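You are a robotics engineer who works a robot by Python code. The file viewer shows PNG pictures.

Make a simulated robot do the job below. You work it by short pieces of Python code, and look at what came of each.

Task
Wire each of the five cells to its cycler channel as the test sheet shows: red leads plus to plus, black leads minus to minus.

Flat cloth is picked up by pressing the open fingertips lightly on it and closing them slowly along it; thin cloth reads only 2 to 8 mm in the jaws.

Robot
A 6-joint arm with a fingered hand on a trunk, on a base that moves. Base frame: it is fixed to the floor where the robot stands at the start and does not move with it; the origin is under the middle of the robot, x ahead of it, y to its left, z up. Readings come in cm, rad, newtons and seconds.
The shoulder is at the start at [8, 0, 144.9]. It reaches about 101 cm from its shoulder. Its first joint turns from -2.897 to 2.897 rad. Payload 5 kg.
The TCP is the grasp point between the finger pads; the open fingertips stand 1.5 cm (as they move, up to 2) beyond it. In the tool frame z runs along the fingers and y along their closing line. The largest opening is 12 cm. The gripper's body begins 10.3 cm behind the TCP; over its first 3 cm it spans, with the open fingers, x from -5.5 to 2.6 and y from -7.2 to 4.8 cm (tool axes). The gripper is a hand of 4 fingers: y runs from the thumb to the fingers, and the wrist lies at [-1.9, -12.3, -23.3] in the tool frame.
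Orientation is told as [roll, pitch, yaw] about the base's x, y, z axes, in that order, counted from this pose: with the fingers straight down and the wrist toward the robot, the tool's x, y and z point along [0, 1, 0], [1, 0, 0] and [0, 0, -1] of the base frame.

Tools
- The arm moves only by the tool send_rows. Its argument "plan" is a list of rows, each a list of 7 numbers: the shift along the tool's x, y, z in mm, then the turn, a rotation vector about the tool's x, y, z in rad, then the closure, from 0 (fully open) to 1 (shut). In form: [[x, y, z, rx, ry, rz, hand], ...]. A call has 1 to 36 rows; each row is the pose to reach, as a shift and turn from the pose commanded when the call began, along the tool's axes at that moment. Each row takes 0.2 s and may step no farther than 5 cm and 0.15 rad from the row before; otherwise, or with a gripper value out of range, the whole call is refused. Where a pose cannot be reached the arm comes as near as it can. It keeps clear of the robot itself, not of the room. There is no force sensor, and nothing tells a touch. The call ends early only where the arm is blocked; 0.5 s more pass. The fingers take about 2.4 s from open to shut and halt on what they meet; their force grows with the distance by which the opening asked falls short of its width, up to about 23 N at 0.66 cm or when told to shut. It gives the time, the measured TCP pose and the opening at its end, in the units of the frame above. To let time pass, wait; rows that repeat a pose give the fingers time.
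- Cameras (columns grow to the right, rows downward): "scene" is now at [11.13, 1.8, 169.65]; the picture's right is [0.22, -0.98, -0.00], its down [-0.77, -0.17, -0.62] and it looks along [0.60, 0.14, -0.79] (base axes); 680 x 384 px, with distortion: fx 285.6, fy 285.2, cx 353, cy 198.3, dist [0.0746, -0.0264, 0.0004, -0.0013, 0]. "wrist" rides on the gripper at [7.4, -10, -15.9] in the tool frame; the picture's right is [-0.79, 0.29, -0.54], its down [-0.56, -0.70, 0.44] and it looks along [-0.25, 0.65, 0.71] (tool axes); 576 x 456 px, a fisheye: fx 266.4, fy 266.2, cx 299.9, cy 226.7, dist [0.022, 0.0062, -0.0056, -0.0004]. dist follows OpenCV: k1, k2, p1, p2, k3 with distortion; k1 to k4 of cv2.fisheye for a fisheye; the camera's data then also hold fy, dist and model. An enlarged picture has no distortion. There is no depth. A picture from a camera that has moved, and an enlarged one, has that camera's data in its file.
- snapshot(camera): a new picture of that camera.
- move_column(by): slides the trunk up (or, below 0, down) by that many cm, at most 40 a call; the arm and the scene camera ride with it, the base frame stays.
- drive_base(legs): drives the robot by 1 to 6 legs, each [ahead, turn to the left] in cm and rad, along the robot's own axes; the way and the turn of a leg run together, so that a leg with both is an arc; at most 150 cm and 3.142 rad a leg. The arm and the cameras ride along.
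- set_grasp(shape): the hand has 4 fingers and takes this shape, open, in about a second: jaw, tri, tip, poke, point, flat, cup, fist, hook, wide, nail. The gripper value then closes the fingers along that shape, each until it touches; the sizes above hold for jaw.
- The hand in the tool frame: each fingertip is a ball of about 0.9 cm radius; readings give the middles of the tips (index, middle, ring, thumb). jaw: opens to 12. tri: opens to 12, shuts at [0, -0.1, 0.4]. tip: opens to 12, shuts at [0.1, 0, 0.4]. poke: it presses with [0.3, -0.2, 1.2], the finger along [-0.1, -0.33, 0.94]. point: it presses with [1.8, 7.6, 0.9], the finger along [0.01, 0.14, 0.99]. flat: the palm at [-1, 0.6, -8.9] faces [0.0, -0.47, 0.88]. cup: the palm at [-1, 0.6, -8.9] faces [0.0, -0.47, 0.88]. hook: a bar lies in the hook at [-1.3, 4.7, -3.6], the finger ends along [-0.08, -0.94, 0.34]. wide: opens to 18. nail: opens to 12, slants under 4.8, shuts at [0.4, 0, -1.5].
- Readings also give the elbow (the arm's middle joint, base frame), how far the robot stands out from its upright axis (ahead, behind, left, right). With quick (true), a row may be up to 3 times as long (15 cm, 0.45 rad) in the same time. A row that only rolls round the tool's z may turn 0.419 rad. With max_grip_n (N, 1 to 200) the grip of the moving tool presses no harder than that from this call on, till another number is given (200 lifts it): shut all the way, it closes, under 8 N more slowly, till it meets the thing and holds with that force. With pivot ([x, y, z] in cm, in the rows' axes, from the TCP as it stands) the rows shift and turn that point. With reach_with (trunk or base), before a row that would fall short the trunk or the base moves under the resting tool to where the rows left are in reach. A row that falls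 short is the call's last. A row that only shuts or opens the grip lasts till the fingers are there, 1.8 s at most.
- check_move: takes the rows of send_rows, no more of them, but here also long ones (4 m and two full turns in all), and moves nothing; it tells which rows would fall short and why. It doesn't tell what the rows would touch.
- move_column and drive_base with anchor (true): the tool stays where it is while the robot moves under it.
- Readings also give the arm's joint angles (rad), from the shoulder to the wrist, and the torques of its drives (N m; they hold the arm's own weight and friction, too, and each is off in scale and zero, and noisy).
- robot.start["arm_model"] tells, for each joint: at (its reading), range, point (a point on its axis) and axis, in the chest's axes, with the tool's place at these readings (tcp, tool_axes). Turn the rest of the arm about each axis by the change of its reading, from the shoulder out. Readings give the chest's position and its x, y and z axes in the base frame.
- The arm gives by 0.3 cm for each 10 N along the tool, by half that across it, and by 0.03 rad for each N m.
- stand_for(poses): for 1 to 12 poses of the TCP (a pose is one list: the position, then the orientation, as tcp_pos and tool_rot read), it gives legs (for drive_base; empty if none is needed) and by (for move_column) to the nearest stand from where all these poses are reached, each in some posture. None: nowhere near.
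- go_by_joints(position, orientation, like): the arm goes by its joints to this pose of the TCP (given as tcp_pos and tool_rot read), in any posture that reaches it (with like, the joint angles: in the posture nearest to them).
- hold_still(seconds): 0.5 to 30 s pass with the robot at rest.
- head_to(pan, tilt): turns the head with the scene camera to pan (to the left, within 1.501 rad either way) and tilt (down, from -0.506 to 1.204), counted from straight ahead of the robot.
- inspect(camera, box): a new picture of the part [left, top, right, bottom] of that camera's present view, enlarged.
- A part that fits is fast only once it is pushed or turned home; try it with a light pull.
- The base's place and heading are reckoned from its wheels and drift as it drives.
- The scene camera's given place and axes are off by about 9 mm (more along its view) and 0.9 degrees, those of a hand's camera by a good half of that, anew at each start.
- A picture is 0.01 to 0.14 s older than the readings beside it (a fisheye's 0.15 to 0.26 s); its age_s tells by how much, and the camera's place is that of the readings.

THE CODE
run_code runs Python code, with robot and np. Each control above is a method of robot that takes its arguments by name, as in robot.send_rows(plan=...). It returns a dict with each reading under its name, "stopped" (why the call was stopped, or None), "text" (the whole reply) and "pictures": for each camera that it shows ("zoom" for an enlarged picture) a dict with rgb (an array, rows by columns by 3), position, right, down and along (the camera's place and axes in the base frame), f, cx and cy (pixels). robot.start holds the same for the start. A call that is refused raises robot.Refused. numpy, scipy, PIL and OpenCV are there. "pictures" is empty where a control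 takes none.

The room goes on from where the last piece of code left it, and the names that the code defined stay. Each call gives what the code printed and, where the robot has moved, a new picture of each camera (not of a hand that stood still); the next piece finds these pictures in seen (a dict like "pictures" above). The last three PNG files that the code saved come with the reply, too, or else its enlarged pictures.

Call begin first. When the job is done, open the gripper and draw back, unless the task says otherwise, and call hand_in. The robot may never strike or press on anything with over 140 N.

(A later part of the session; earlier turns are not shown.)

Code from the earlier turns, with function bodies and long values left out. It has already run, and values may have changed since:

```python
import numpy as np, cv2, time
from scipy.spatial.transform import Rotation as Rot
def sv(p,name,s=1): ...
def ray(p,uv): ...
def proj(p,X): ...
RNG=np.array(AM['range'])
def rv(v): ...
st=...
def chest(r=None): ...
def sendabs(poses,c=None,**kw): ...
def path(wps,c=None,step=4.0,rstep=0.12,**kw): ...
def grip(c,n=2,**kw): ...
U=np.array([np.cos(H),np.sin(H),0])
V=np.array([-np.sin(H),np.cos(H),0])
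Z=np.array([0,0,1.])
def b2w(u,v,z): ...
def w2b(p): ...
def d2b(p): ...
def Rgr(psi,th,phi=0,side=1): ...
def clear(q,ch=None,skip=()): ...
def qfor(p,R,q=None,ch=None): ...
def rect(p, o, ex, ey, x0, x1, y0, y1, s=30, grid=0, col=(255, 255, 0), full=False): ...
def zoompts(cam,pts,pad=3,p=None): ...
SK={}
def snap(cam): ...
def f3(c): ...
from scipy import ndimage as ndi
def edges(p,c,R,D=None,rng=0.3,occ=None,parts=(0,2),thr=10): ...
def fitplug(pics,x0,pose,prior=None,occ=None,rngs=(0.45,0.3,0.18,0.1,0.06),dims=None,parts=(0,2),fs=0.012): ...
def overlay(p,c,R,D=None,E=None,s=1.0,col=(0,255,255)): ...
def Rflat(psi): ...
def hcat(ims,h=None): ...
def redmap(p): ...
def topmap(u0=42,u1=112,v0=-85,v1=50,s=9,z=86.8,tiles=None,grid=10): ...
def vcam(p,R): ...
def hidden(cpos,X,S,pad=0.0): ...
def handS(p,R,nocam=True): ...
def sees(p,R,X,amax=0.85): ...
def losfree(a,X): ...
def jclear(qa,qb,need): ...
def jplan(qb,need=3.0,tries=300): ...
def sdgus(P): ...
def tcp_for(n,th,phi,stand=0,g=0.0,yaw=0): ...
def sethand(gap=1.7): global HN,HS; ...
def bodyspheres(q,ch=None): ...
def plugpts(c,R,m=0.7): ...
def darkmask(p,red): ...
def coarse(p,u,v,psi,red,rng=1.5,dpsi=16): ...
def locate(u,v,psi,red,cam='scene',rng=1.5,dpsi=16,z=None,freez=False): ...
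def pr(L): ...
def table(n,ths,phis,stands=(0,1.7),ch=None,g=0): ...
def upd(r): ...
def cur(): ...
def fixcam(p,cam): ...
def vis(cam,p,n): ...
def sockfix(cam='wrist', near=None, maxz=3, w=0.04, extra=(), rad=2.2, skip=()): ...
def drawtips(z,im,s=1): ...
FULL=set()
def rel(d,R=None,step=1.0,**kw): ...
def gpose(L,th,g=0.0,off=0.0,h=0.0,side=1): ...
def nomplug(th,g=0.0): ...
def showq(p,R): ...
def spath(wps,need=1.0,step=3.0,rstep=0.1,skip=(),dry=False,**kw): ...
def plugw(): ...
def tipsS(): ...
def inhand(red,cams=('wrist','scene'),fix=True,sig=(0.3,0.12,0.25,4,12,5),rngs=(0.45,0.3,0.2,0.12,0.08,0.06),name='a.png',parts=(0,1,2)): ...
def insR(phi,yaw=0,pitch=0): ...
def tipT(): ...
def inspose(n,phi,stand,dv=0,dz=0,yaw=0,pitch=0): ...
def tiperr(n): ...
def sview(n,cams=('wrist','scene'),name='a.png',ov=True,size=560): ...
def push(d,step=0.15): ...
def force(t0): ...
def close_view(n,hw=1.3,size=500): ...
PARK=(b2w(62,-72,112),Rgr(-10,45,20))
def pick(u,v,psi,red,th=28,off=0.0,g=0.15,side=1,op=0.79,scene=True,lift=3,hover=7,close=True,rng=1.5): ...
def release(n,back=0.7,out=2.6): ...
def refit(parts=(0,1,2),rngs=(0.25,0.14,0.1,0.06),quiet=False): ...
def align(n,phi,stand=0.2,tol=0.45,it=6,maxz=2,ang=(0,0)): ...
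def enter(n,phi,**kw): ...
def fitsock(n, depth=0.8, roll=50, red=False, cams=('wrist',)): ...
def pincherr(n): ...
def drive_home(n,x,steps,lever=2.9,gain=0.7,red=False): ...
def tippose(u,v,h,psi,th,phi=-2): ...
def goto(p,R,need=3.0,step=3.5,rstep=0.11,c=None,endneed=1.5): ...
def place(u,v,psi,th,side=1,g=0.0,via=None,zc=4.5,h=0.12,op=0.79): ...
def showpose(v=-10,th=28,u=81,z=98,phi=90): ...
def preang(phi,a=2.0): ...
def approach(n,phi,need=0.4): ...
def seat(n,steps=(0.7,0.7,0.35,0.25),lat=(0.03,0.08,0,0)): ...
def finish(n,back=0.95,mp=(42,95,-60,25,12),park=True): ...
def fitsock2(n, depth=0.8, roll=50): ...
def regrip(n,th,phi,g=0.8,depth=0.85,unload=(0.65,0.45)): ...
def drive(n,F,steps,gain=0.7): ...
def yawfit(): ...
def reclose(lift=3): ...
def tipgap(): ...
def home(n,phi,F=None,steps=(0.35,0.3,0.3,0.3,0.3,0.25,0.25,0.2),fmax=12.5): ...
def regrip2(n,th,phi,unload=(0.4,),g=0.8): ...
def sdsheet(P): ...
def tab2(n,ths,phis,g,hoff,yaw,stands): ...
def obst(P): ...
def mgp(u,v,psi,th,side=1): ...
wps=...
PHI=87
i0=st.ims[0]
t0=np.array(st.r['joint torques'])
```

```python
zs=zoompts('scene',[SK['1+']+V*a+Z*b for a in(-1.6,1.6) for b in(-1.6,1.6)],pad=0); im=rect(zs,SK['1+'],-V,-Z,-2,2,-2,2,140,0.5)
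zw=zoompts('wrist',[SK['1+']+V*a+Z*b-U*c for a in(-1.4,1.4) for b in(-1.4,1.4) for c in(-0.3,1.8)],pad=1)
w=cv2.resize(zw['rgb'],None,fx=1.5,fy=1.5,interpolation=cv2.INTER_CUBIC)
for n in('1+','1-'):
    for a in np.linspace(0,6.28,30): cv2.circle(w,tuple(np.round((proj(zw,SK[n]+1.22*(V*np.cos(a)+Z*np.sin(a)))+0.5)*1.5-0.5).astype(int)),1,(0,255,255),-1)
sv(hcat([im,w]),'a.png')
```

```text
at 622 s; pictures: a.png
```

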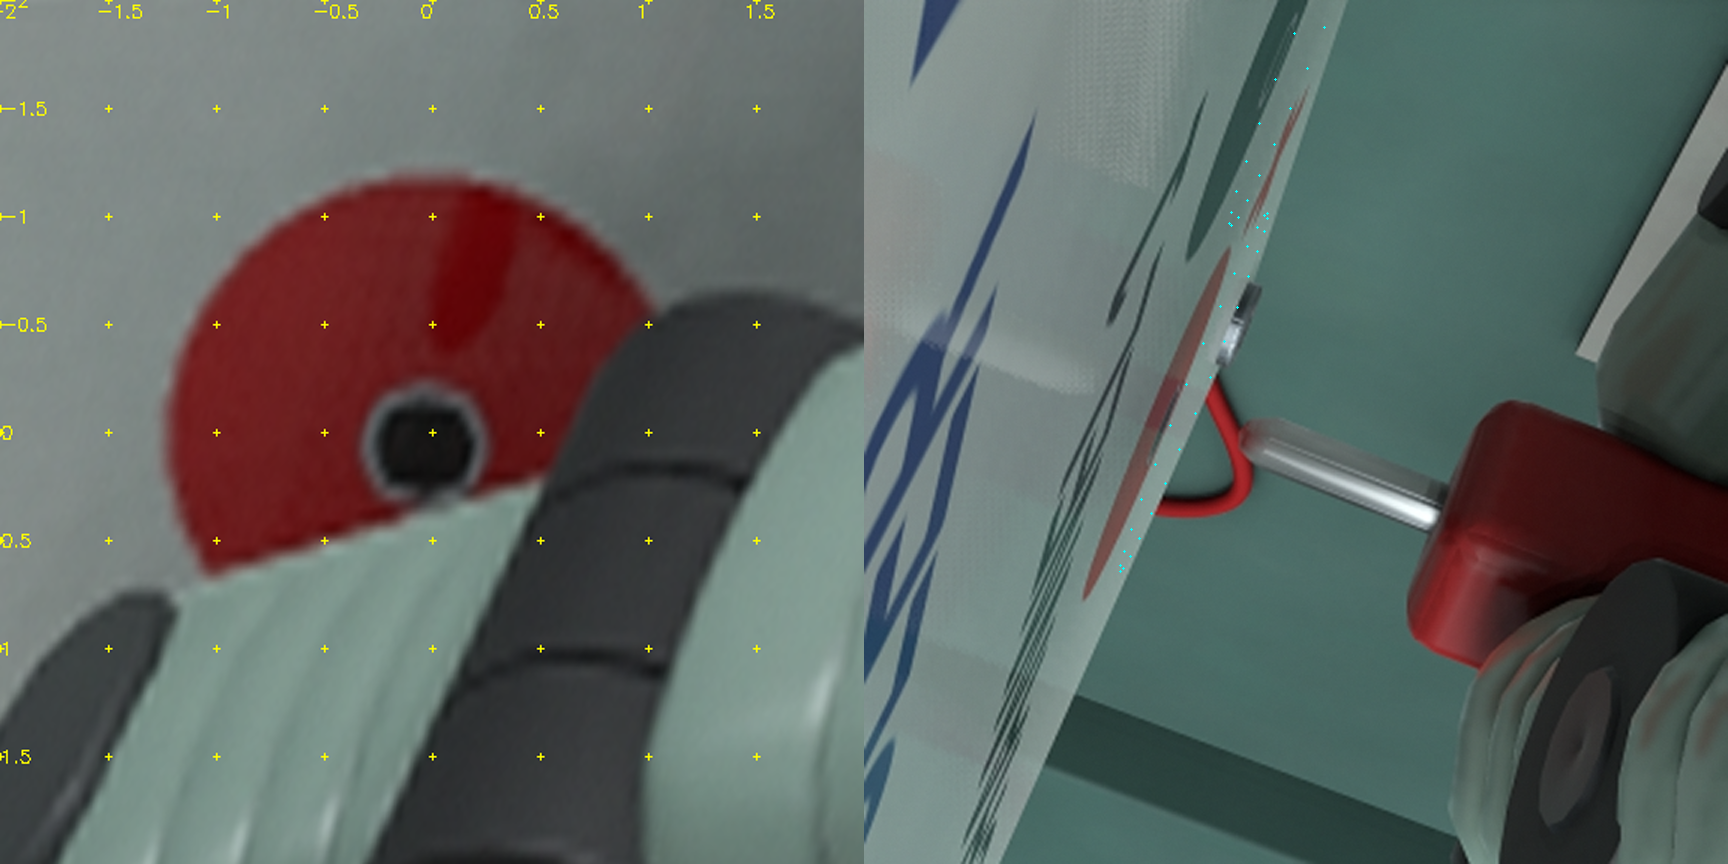

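```python
def thindisc(n):
    z=zoompts('wrist',[SK[n]+V*a+Z*b-U*c for a in(-1.6,1.6) for b in(-1.6,1.6) for c in(-0.6,1.0)],pad=1); im=z['rgb'].astype(float)
    m=ndi.gaussian_filter((im[...,0]-im[...,1])/(im[...,0]+im[...,1]+10),1.0); ring=proj(z,np.array([SK[n]+1.22*(V*np.cos(a)+Z*np.sin(a)) for a in np.linspace(0,6.28,36)]))
    c0=ring.mean(0); ev,E=np.linalg.eigh(np.cov(ring.T)); ax=E[:,1]; Lp=np.ptp(ring@ax); best=None
    lab,k=ndi.label((m>0.02)&(m<0.3)); pieces=[]
    for i in range(1,k+1):
        yy,xx=np.nonzero(lab==i)
        if len(xx)<150: continue
        P=np.c_[xx,yy]; e2,E2=np.linalg.eigh(np.cov(P.T))
        if abs(E2[:,1]@ax)>0.985 and e2[1]>6*e2[0] and abs((P.mean(0)-c0)@E[:,0])<Lp*0.25: pieces.append(P)
    for P in pieces:
        e2,E2=np.linalg.eigh(np.cov(P.T)); nrm=E2[:,0]; Q=np.vstack([q for q in pieces if abs((q.mean(0)-P.mean(0))@nrm)<Lp*0.025]); t=Q@ax; L=np.ptp(t)
        if abs(L/Lp-1)<0.12 and (best is None or len(Q)>best[0]):
            a,b=Q[t<t.min()+3].mean(0),Q[t>t.max()-3].mean(0); best=(len(Q),(a+b)/2,L/Lp)
    return z,(None if best is None else best[1]+(proj(z,SK[n])-(ring[(ring@ax).argmin()]+ring[(ring@ax).argmax()])/2))
def grazefix(n,scene=True):
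    z,uv=thindisc(n)
    if uv is None: print('no thin disc'); return False
    d=ray(z,uv); w=SK[n]-z['position']; off=w-d*(w@d); p,R=cur(); st.pose=(p+off,R); msg='graze %s'%np.round(d2b(off)*10,1)
    if scene:
        if st.spose is None: sockfix('scene',near=SK[n],maxz=2)
        c0,R0_=plugw(); zs=redmap(zoompts('scene',plugpts(c0,R0_,0.5),pad=1)) if n[1]=='+' else zoompts('scene',plugpts(c0,R0_,0.5),pad=1)
        x,inf=fitplug([zs],[0.0],lambda x:(c0+d*x[0],R0_),prior=lambda x:x/0.2*0.012,occ=tipsS(),rngs=(0.3,0.2,0.1,0.06))
        p,R=cur(); st.pose=(p+d*x[0],R); msg+=' los %.1f n %s inl %.2f'%(x[0]*10,inf['n'],inf['inl'])
    print('  ',msg); return True
refit(); print(grazefix('1+'),tiperr('1+')); sv(hcat(sview('1+',name=None)),'a.png')
```

```text
refit x mm [0.2  0.02 0.45] tip shift [ 0.27  0.41 -0.13] [82] inl 0.80
   graze [-1.4 -1.4 -2.4] los 1.7 n [53] inl 0.46
True (array([-5.007,  1.677, -2.77 ]), array([-0.451, -0.694]))
at 622 s; pictures: a.png
```

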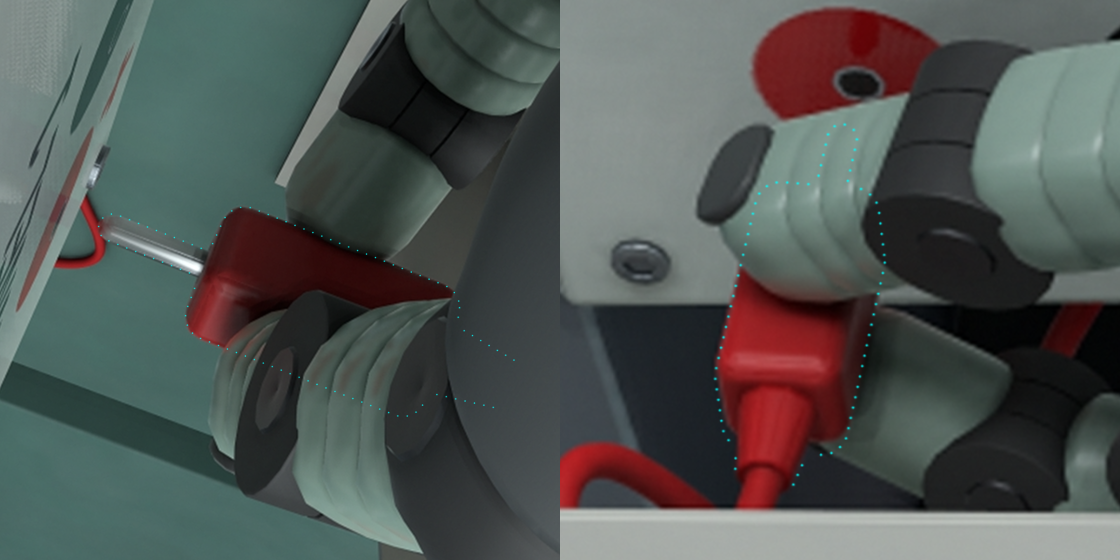

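```python
def gz(n):
    st.fused=False if False else st.fused
    snap('wrist'); refit(quiet=True); ok=grazefix(n); e,a=tiperr(n); print('  tip',np.round(e,1),np.round(a,1),'F',np.round(force(st.t0),1),tipgap()); return e
st.t0=np.array(st.r['joint torques'])
p,R=cur(); d=-V*0.12+Z*0.19; path([(p+d,R),(p+d+U*0.15,R),(p+d+U*0.28,R)],step=1)
e=gz('1+'); sv(hcat(sview('1+',name=None)+[close_view('1+',size=560)]),'a.png')
```

```text
no thin disc
  tip [-2.  -0.3  0.3] [-0.3 -0.5] F [ 1.1  2.9 -1.3] 2.8
at 623 s; pictures: scene, wrist, a.png
```

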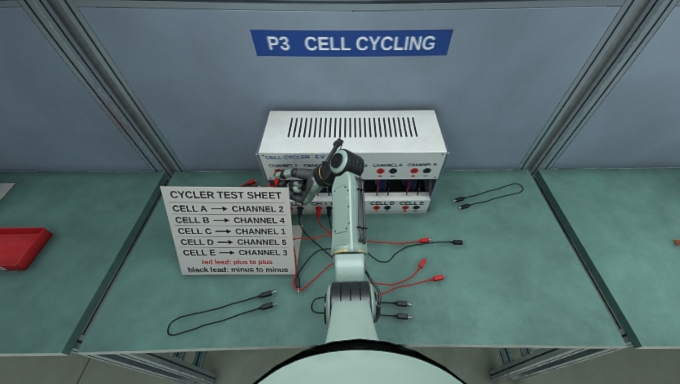

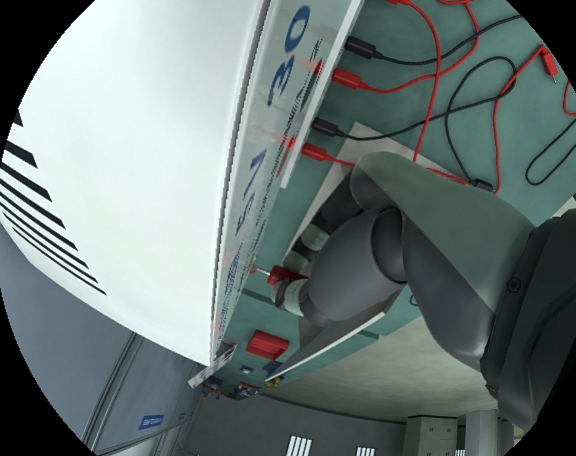

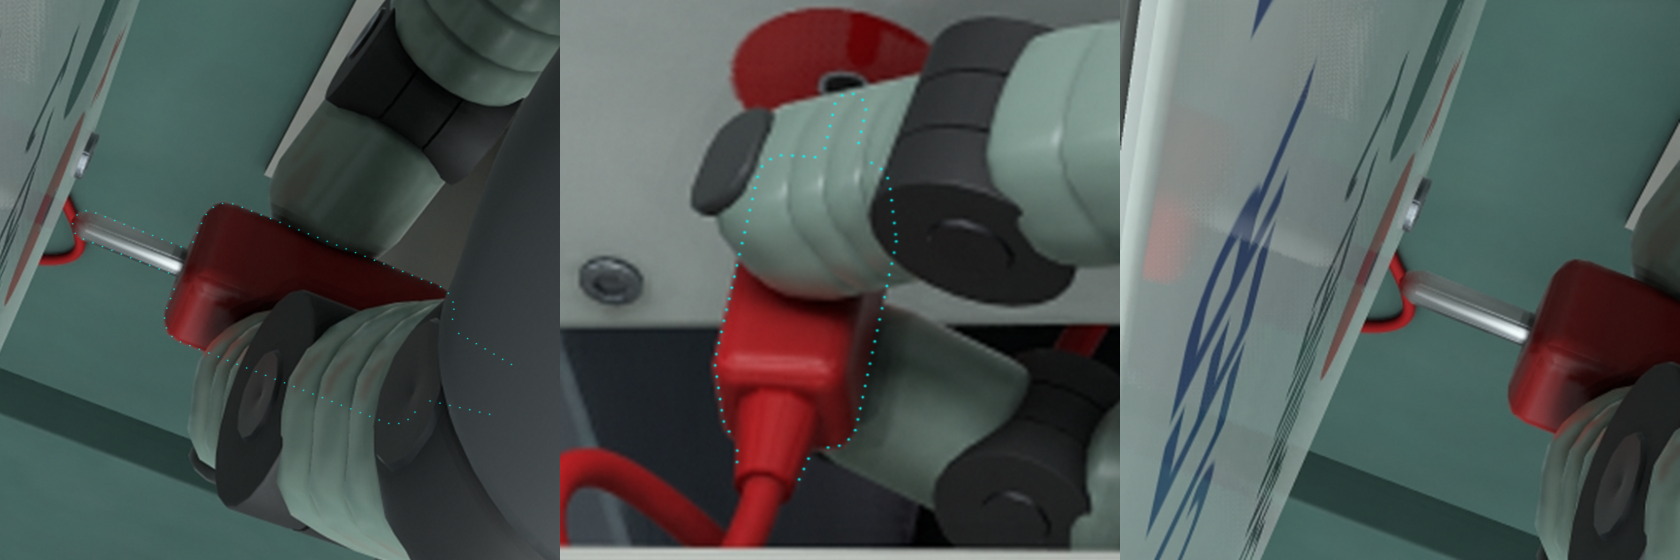

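```python
st.t0=np.array(st.r['joint torques']); push(0.8); print(force(st.t0),tipgap(),tiperr('1+'),st.r['fingertips'])
sockfix('scene',near=SK['1+'],maxz=2); sv(hcat(sview('1+',name=None)+[close_view('1+',size=560)]),'a.png')
```

```text
[ 2.692 -0.474  1.41 ] 2.8 (array([ 6.133, -0.827,  1.312]), array([-0.169, -0.787])) [[0.2, 1.34, 0.53], [-1.11, -0.24, -6.92], [-3.3, -0.5, -7.88], [0.12, -1.46, 0.27]]
at 625 s; pictures: scene, wrist, a.png
```

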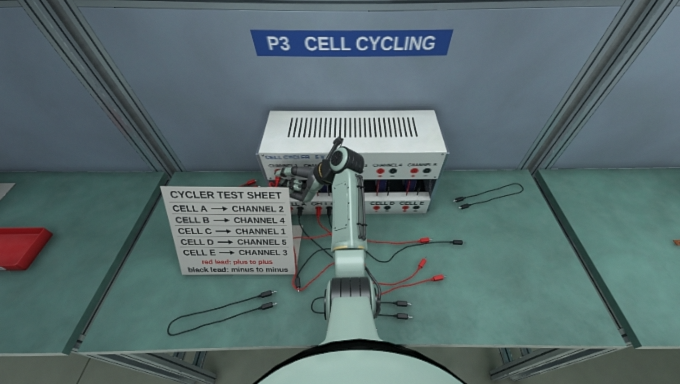

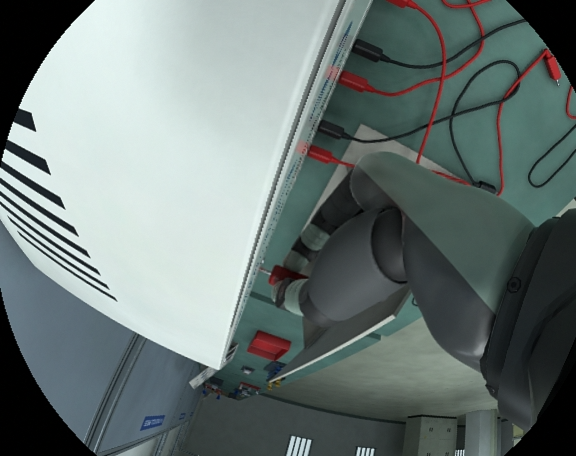

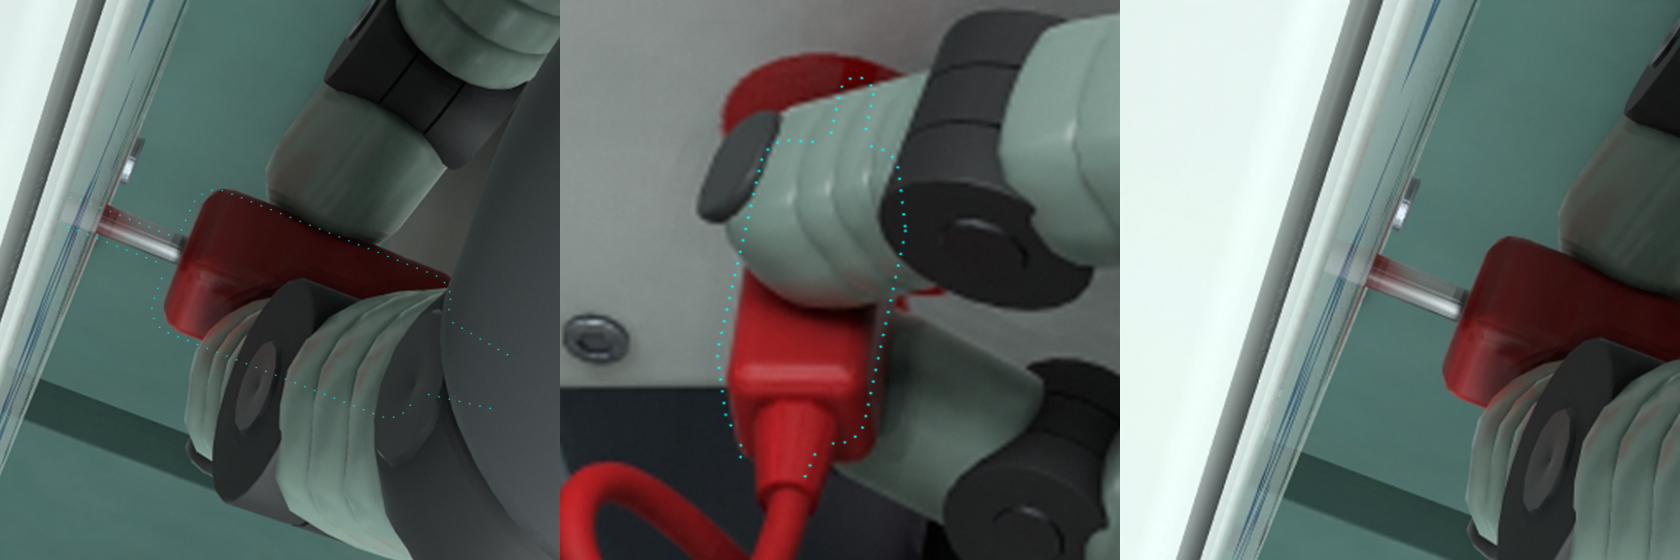

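```python
def fitscene(n,depth,roll,red=True):
    if st.spose is None: sockfix('scene',near=SK[n],maxz=2)
    z=zoompts('scene',plugpts(SK[n]-U*(2.99-depth),Rflat(0),0.6),pad=1)
    if red: redmap(z)
    def pose(x):
        R=rv(Z*x[1]/3)@rv(U*x[2]/3)@Rflat(0); return SK[n]-R[:,0]*(2.99-x[0]),R
    x0=np.array([depth,0,np.radians(roll)*3])
    x,inf=fitplug([z],x0,pose,prior=lambda x:(x-x0)/np.array([0.5,0.3,0.5])*0.012,occ=tipsS(),rngs=(0.35,0.2,0.12,0.08,0.06))
    c,R=pose(x); print('   scene',n,'depth %.1f yaw %.1f roll %.1f'%(x[0]*10,*np.degrees(x[1:]/3)),inf['n'],'inl %.2f'%inf['inl']); im=overlay(z,c,R); m=proj(z,c)
    return x[0],np.degrees(x[1]/3),np.degrees(x[2]/3),cv2.getRectSubPix(im,(380,380),(float(m[0]),192.))
d,yw,rl,im=fitscene('1+',0.4,80); ims=[im]
for s_ in (0.35,0.3):
    rel(U*s_+V*np.clip(np.radians(yw)*2.4*0.7,-0.12,0.12),step=0.15); d,yw,rl,im=fitscene('1+',d+s_*0.6,rl); ims+=[im]; print(force(st.t0),tipgap(),st.r['fingertips'][0],st.r['fingertips'][3])
sv(hcat(ims+[close_view('1+')],420),'a.png')
```

```text
scene 1+ depth 5.0 yaw 2.3 roll 97.0 [51] inl 0.98
   scene 1+ depth 7.7 yaw 1.6 roll 96.5 [48] inl 0.94
[ 4.5   -1.37   3.338] 2.71 [0.32, 1.34, 0.48] [0.15, -1.37, 0.31]
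   scene 1+ depth 8.1 yaw 2.3 roll 96.6 [49] inl 0.92
[ 7.109 -1.294  4.085] 2.75 [0.32, 1.34, 0.48] [0.08, -1.41, 0.22]
at 627 s; pictures: scene, wrist, a.png
```

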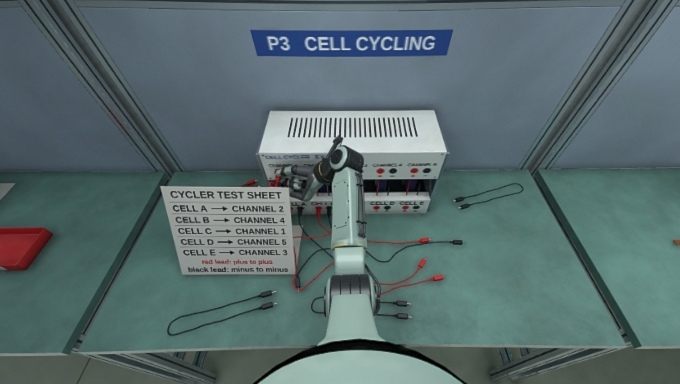

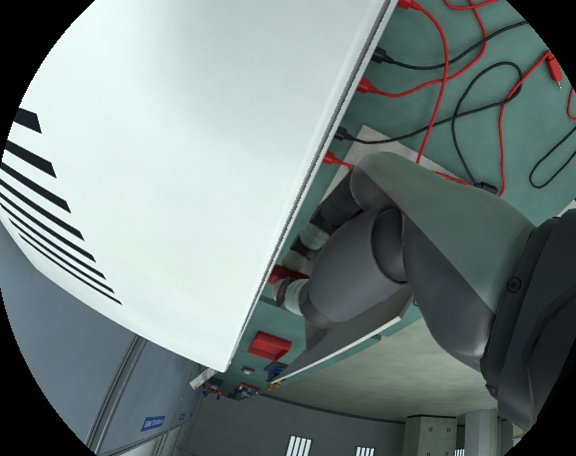

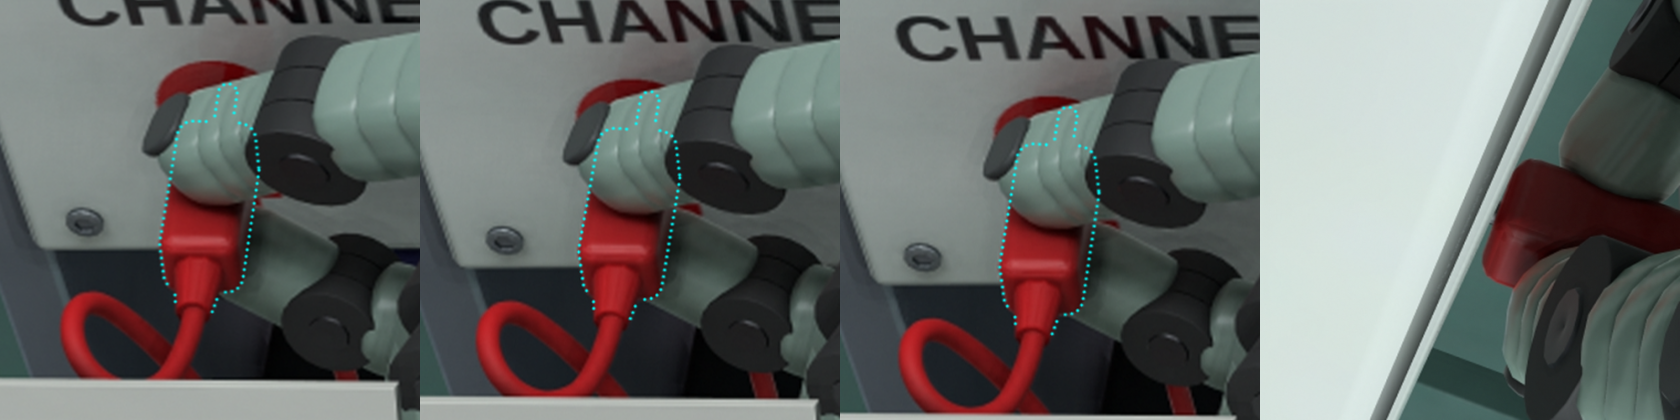

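```python
grip(1.0,n=1,max_grip_n=200); ims=[]; g0=tipgap()
for s_ in (0.3,0.3,0.3,0.3,0.2):
    d0=d; rel(U*s_+V*np.clip(np.radians(yw)*2.4*0.7,-0.1,0.1)*(d<1.1),step=0.15); d,yw,rl,im=fitscene('1+',min(1.4,d+s_*0.5),rl); ims+=[im]; f=force(st.t0); print(np.round(f,1),tipgap(),st.r['fingertips'][0],st.r['fingertips'][3],np.round(tiperr('1+')[0],1))
    if tipgap()<g0-0.3 or (f[0]>14 and d-d0<0.08): break
sv(hcat(ims[-3:]+[close_view('1+')],420),'a.png')
```

```text
scene 1+ depth 8.8 yaw 1.6 roll 96.8 [52] inl 0.94
[ 9.5 -0.2  2.9] 2.8099999999999996 [0.21, 1.4, 0.52] [-0.02, -1.41, 0.23] [12.4 -0.   0.2]
   scene 1+ depth 13.0 yaw 1.1 roll 96.5 [52] inl 0.92
[8.2 0.1 2.6] 2.8099999999999996 [0.21, 1.4, 0.52] [-0.02, -1.41, 0.23] [16.3  0.   0.6]
   scene 1+ depth 13.7 yaw 0.3 roll 96.4 [50] inl 0.92
[12.6  0.9  2.5] 2.67 [0.21, 1.4, 0.52] [-0.02, -1.27, 0.29] [16.3  0.9  0.7]
   scene 1+ depth 13.9 yaw 0.1 roll 96.6 [52] inl 0.92
[16.4  0.7  1.9] 2.77 [0.21, 1.4, 0.52] [-0.09, -1.37, 0.17] [17.2  1.3 -0. ]
at 630 s; pictures: scene, wrist, a.png
```

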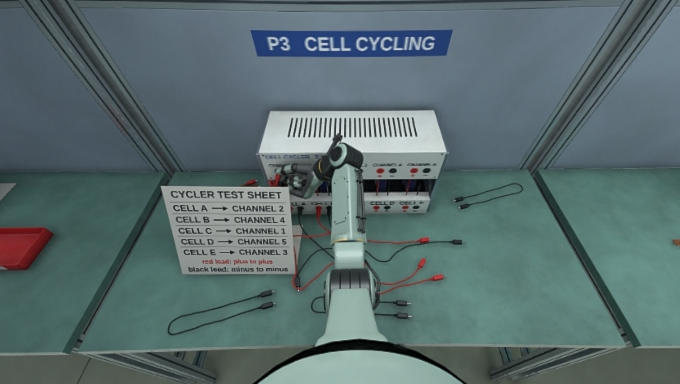

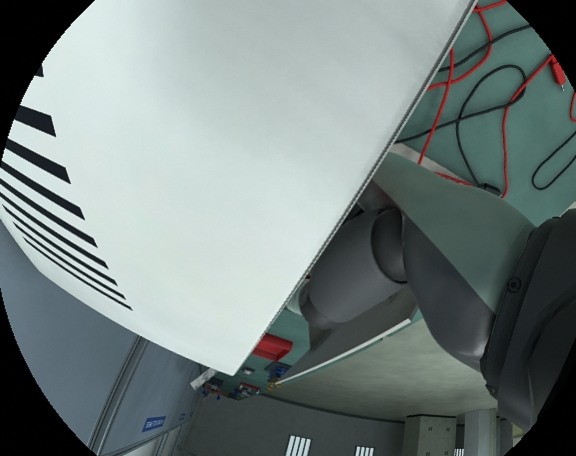

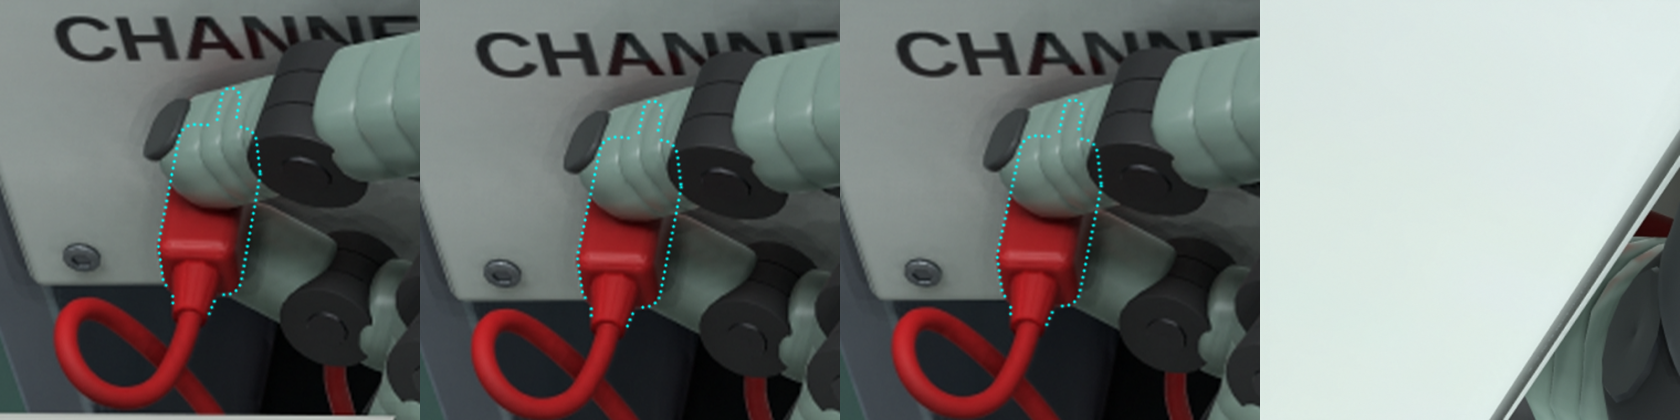

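```python
push(-0.85); print(force(st.t0)); push(-0.3); print(force(st.t0)); grip(0.79); sethand(2.5); FULL.add('1+')
p,R=cur(); spath([(p-V*3-U*0.4+Z*0.1,R),(p-V*7-U*1.0+Z*0.3,R),(p-V*10-U*4+Z*2,R)],need=0.2,step=1.0)
print(sockfix(maxz=2)); i1=close_view('1+',2.5,450); d,yw,rl,im=fitscene('1+',1.4,96)
sv(hcat([i1,im],450),'a.png')
goto(*PARK,need=5); sv(topmap(42,112,-65,25,10),'b.png')
```

```text
[1.59  0.367 2.677]
[-1.73   2.175  0.654]
{'n': ['2+', '2-', 'C-'], 'd': array([ 0.482,  0.766, -0.214]), 'rms': 0.009701216539966868, 'rot': array([ 0.092, -0.042,  0.   ])}
   scene 1+ depth 14.4 yaw -1.3 roll 97.2 [65] inl 0.85
at 643 s; pictures: scene, wrist, a.png, b.png
```

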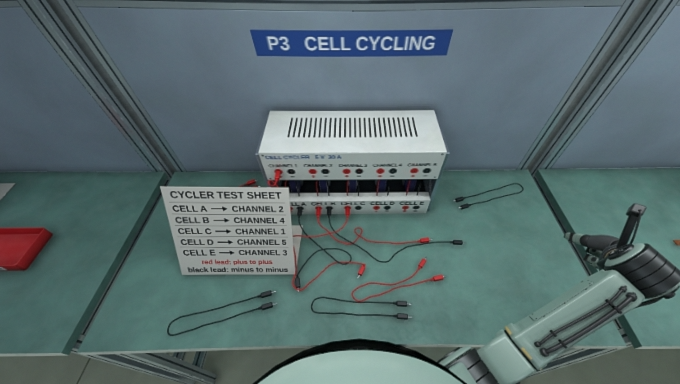

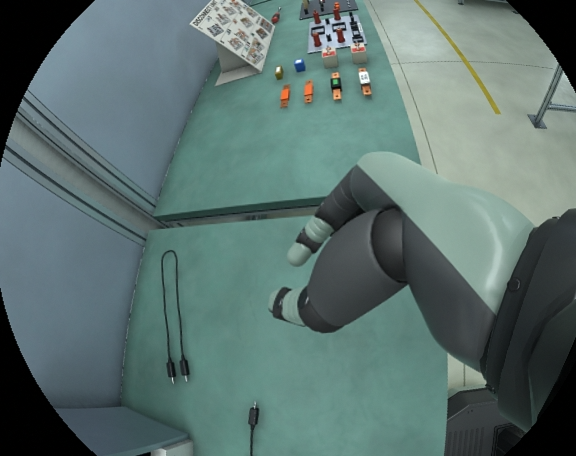

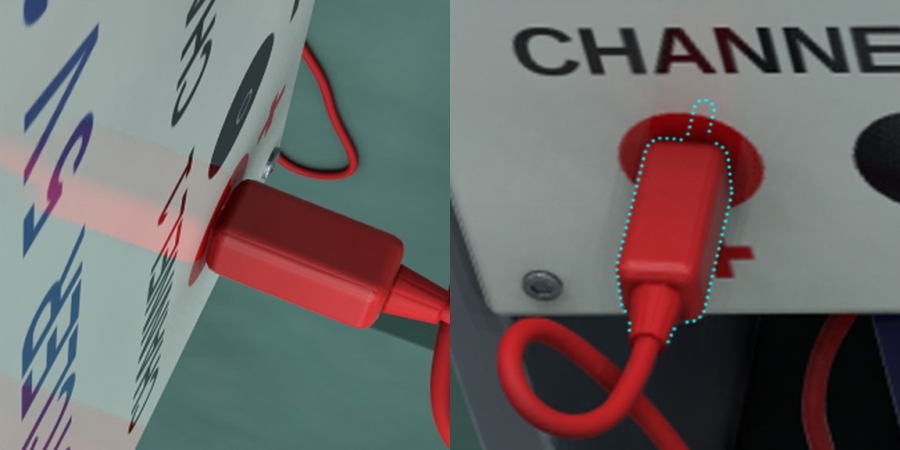

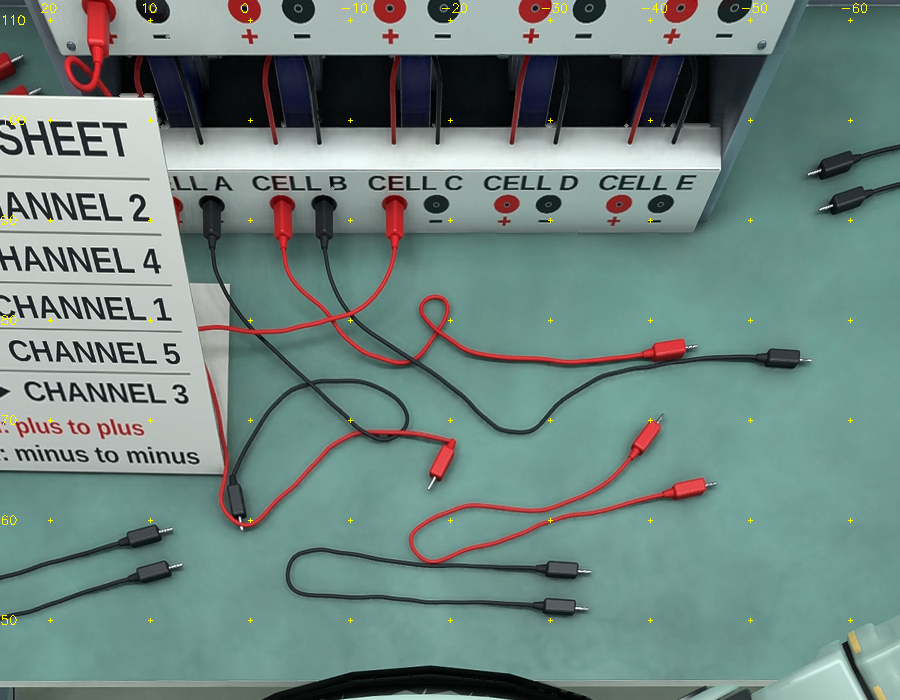

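```python
for psi in(-30,-15,0,15): print(psi,mgp(58,-39,psi,12,-1),mgp(58,-39,psi,24))
pick(55,-31.2,-93,False,th=12,side=-1,g=0,h=-0.05,off=0.25)
place(58,-39,0,12,side=-1)
goto(*PARK,need=5); sv(topmap(42,95,-65,25,10),'b.png')
```

```text
-30 0.28 0.47
-15 0.14 0.7
0 0.03 0.67
15 -0.07 0.64
plug u 54.94 v -31.12 psi -94.2 dz 0.00 sc 0.65 [104] inl 0.65
margin 0.52 {'bench': (2.8, 'index'), 'cycler': (28.6, 'index'), 'wall': (51.1, 'index'), 'sheet': (30.8, 'index'), 'strut': (36.6, 'cam')}
plug u 55.00 v -31.00 psi -94.1 dz 0.00 sc 0.99 [102] inl 0.58
plug u 55.00 v -31.00 psi -94.1 dz 0.00 sc 0.99 [102] inl 0.57
press [ 0.7  0.1 -1. ]
at bench, err mm [ 14.817 -14.287  71.986]
gap 0.0 0.0 [0.44, 0.67, 0.45] [-0.12, -0.72, 0.38]
Traceback (most recent call last):
  File "code107", line 4, in <module>
    place(58,-39,0,12,side=-1)
    ~~~~~^^^^^^^^^^^^^^^^^^^^^
  File "code64", line 5, in place
    spath(wps,need=0.3,step=2.5); sockfix(maxz=1); move(p,R,step=0.4)
    ~~~~~^^^^^^^^^^^^^^^^^^^^^^^
Exception: path not reachable (np.float64(-0.07995162036603531), np.float64(0.14489846969085907))
at 652 s; pictures: scene, wrist, a.png
```

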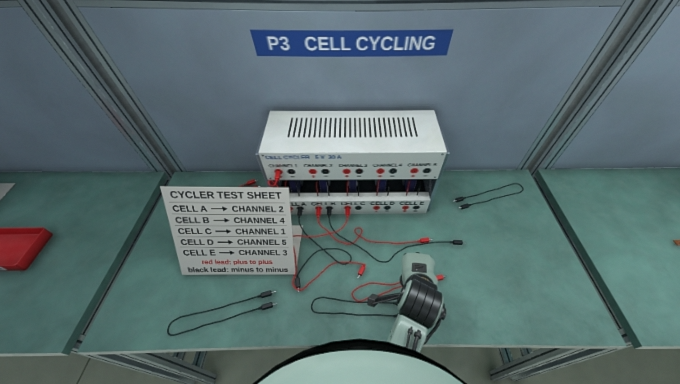

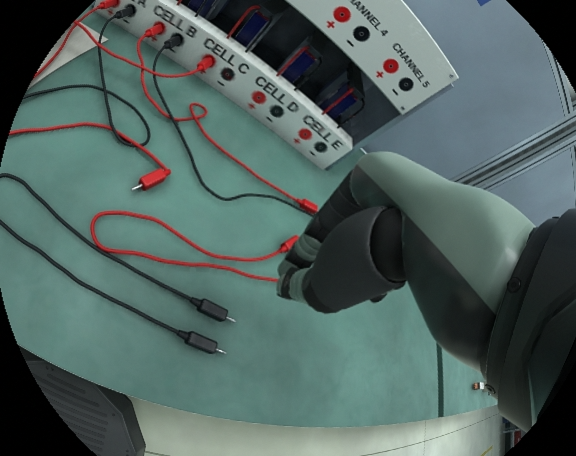

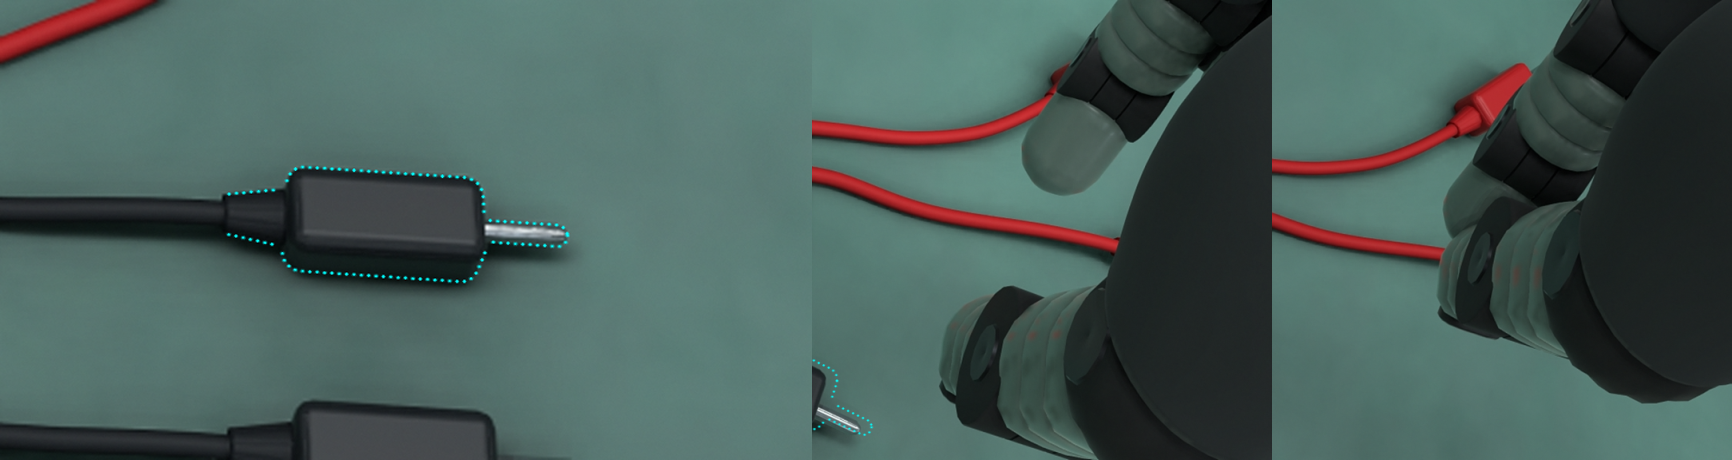

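```python
print(st.r['text'])
def ask(p,R):
    pa,Ra=cur(); r=robot.check_move(plan=[[float(x) for x in list(Ra.T@(p-pa)*10)+list(Rot.from_matrix(Ra.T@R).as_rotvec())+[st.c]]]); return r['text']
p,R=gpose(st.L,12,0,0,0,-1); print(qfor(p,R)); print(ask(p,R))
```

```text
time_s: 651.7
tcp_pos: [65.66, -2.91, 97.88]
tool_rot: [-0.143, -0.047, 0.301]
finger_gap: 0.0
shape: tip
fingertips: [[0.44, 0.67, 0.45], [-1.09, -0.34, -6.52], [-3.33, -0.71, -7.32], [-0.12, -0.72, 0.38]]
joint angles: [0.501, -0.264, 0.0, 2.272, 0.103, -1.311, -0.367]
joint torques: [0.67, 3.43, -4.37, 9.78, 0.36, 1.01, 0.19]
elbow: [19.91, -4.71, 109.74]
joints allow a turn about the tool's z of: [0.0, -1.222]
trunk travel left (down, up): [-77.9, 6.1]
robot x, y, heading: [19.63, -8.26, 0.467]
stands out: [48.4, 29.6, 33.8, 33.8]
chest position: [19.65, -8.39, 149.9]
chest axes: [[0.892, 0.4521, -0.0001], [-0.4521, 0.892, 0.0001], [0.0001, 0.0, 1.0]]
head pan, tilt: [0.002, 0.901]
(array([ 0.473, -0.36 ,  0.   ,  2.047,  0.119, -0.988, -0.508]), np.float64(0.5187226823500968))
would fall short: row 1 (row 1: the arm would meet the robot's body; short by 8.8 cm and 0.105 rad; the last pose is in reach with the trunk moved by -15.0 cm; with reach_with the robot looks for a place from which the rows are in reach)
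fingertips at the last pose, as now bent (base frame): [[63.7, -2.2, 87.2], [62.7, -2.7, 93.4], [63.2, -4.7, 94.8], [62.6, -3.1, 87.3]]
at 654 s; pictures: scene, wrist
```

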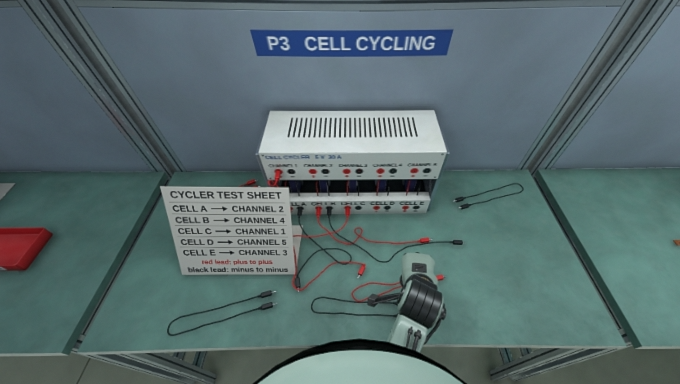

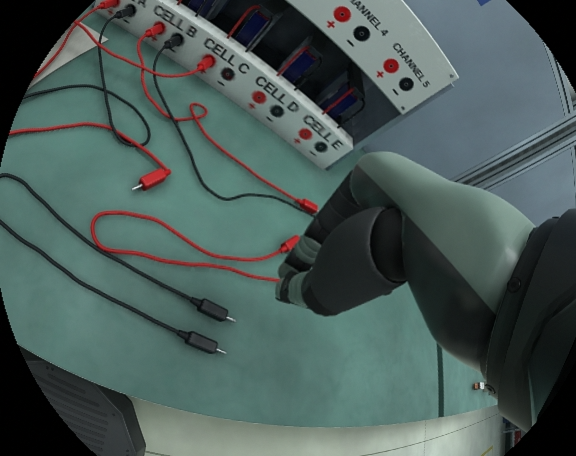

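```python
RNG[1,0]=-0.24
_send=sendabs if '_send' not in globals() else _send
def sendabs(poses,c=None,tol=1.5,**kw):
    r=_send(poses,c,**kw); e=np.linalg.norm(cur()[0]-poses[-1][0])
    if r.get('stopped') or e>tol: raise Exception('fell short by %.1f cm: %s'%(e,r.get('stopped')))
    return r
c,C=chest()
T=dict(K3a=(55,-31.2,-94),K3b=(51.3,-31,-94),R1b=(65.7,-19.2,152),K2b=(62,1.4,185),R3a=(68,-39.5,-38),R3b=(63,-44,-78),K1a=(58.3,10.6,-75))
for du in(0,-6,-10,-14):
  for dz in(0,6):
    ch=(c+U*du+Z*dz,C); print(du,dz,{k:round(float(qfor(*gpose(dict(u=u,v=v,psi=psi,R=Rflat(psi)),24),ch=ch)[1]),2) for k,(u,v,psi) in T.items()})
for du in(-6,-10,-14):
  for dz in(-14,-7,0,6):
    ch=(c+U*du+Z*dz,C); print(du,dz,{n:round(float(qfor(*tcp_for(n,24,phi,-0.3),ch=ch)[1]),2) for n,phi in[('C-',50),('E-',50),('1-',80),('2+',70),('5-',70)]})
```

```text
0 0 {'K3a': -0.24, 'K3b': -0.27, 'R1b': 0.21, 'K2b': 0.18, 'R3a': 0.38, 'R3b': 0.08, 'K1a': -9.0}
0 6 {'K3a': -0.09, 'K3b': -0.12, 'R1b': 0.37, 'K2b': 0.35, 'R3a': 0.47, 'R3b': 0.15, 'K1a': -9.0}
-6 0 {'K3a': -0.17, 'K3b': -0.22, 'R1b': 0.33, 'K2b': 0.29, 'R3a': 0.42, 'R3b': 0.17, 'K1a': -9.0}
-6 6 {'K3a': -0.03, 'K3b': -0.07, 'R1b': -9.0, 'K2b': -9.0, 'R3a': 0.57, 'R3b': -9.0, 'K1a': -9.0}
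-10 0 {'K3a': -0.08, 'K3b': -0.16, 'R1b': 0.38, 'K2b': -9.0, 'R3a': 0.47, 'R3b': -9.0, 'K1a': -9.0}
-10 6 {'K3a': 0.06, 'K3b': -0.03, 'R1b': -9.0, 'K2b': -9.0, 'R3a': 0.48, 'R3b': -9.0, 'K1a': -9.0}
-14 0 {'K3a': -0.0, 'K3b': -0.08, 'R1b': -9.0, 'K2b': -9.0, 'R3a': 0.56, 'R3b': -9.0, 'K1a': -9.0}
-14 6 {'K3a': -9.0, 'K3b': -9.0, 'R1b': -9.0, 'K2b': -9.0, 'R3a': -9.0, 'R3b': -9.0, 'K1a': -9.0}
-6 -14 {'C-': 0.43, 'E-': 0.57, '1-': 0.29, '2+': 0.16, '5-': 0.23}
-6 -7 {'C-': 0.61, 'E-': 0.28, '1-': 0.41, '2+': 0.29, '5-': 0.36}
-6 0 {'C-': 0.76, 'E-': -9.0, '1-': 0.55, '2+': 0.43, '5-': -9.0}
-6 6 {'C-': -9.0, 'E-': -9.0, '1-': 0.68, '2+': 0.56, '5-': -9.0}
-10 -14 {'C-': 0.54, 'E-': -9.0, '1-': 0.38, '2+': 0.25, '5-': -9.0}
-10 -7 {'C-': 0.73, 'E-': -9.0, '1-': 0.49, '2+': 0.38, '5-': -9.0}
-10 0 {'C-': -9.0, 'E-': -9.0, '1-': 0.63, '2+': 0.52, '5-': -9.0}
-10 6 {'C-': -9.0, 'E-': -9.0, '1-': 0.77, '2+': 0.66, '5-': -9.0}
-14 -14 {'C-': 0.61, 'E-': -9.0, '1-': 0.48, '2+': 0.37, '5-': -9.0}
-14 -7 {'C-': -9.0, 'E-': -9.0, '1-': 0.6, '2+': 0.49, '5-': -9.0}
-14 0 {'C-': -9.0, 'E-': -9.0, '1-': 0.63, '2+': 0.65, '5-': -9.0}
-14 6 {'C-': -9.0, 'E-': -9.0, '1-': -9.0, '2+': 0.47, '5-': -9.0}
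at 654 s; pictures: none, as the robot has not moved
```

```python
L=st.L
for dz in(0,-8,-15):
    print(dz,[(th,)+(lambda q:(round(float(q[0][1]),2),round(float(q[1]),2)))(qfor(*gpose(L,th,side=-1),ch=(c+Z*dz,C))) for th in(-25,-15,0,12,25,35)])
for (u,v) in[(58,-42),(57,-50),(65,-52)]:
    print(u,v,[(psi,mgp(u,v,psi,-15,-1),mgp(u,v,psi,12,-1),mgp(u,v,psi,22)) for psi in(-45,-30,-15,0)])
```

```text
0 [(-25, -0.14, 0.1), (-15, -0.21, 0.03), (0, -0.3, -0.06), (12, -0.36, -0.12), (25, -0.4, -0.16), (35, -0.4, -0.16)]
-8 [(-25, -0.12, 0.12), (-15, -0.18, 0.06), (0, -0.27, -0.03), (12, -0.33, -0.09), (25, -0.38, -0.14), (35, -0.4, -0.16)]
-15 [(-25, -0.07, 0.17), (-15, -0.12, 0.12), (0, -0.2, 0.04), (12, -0.26, -0.02), (25, -0.32, -0.08), (35, -0.35, -0.11)]
58 -42 [(-45, 0.17, 0.33, 0.27), (-30, 0.09, 0.26, 0.17), (-15, 0.02, 0.13, 0.08), (0, -0.02, 0.02, 0.02)]
57 -50 [(-45, 0.21, 0.37, 0.31), (-30, 0.17, 0.24, 0.22), (-15, 0.21, 0.13, 0.14), (0, -9.0, 0.05, 0.1)]
65 -52 [(-45, -9.0, 0.51, 0.47), (-30, -9.0, 0.39, 0.42), (-15, -9.0, 0.32, 0.34), (0, -9.0, 0.34, 0.29)]
at 654 s; pictures: none, as the robot has not moved
```

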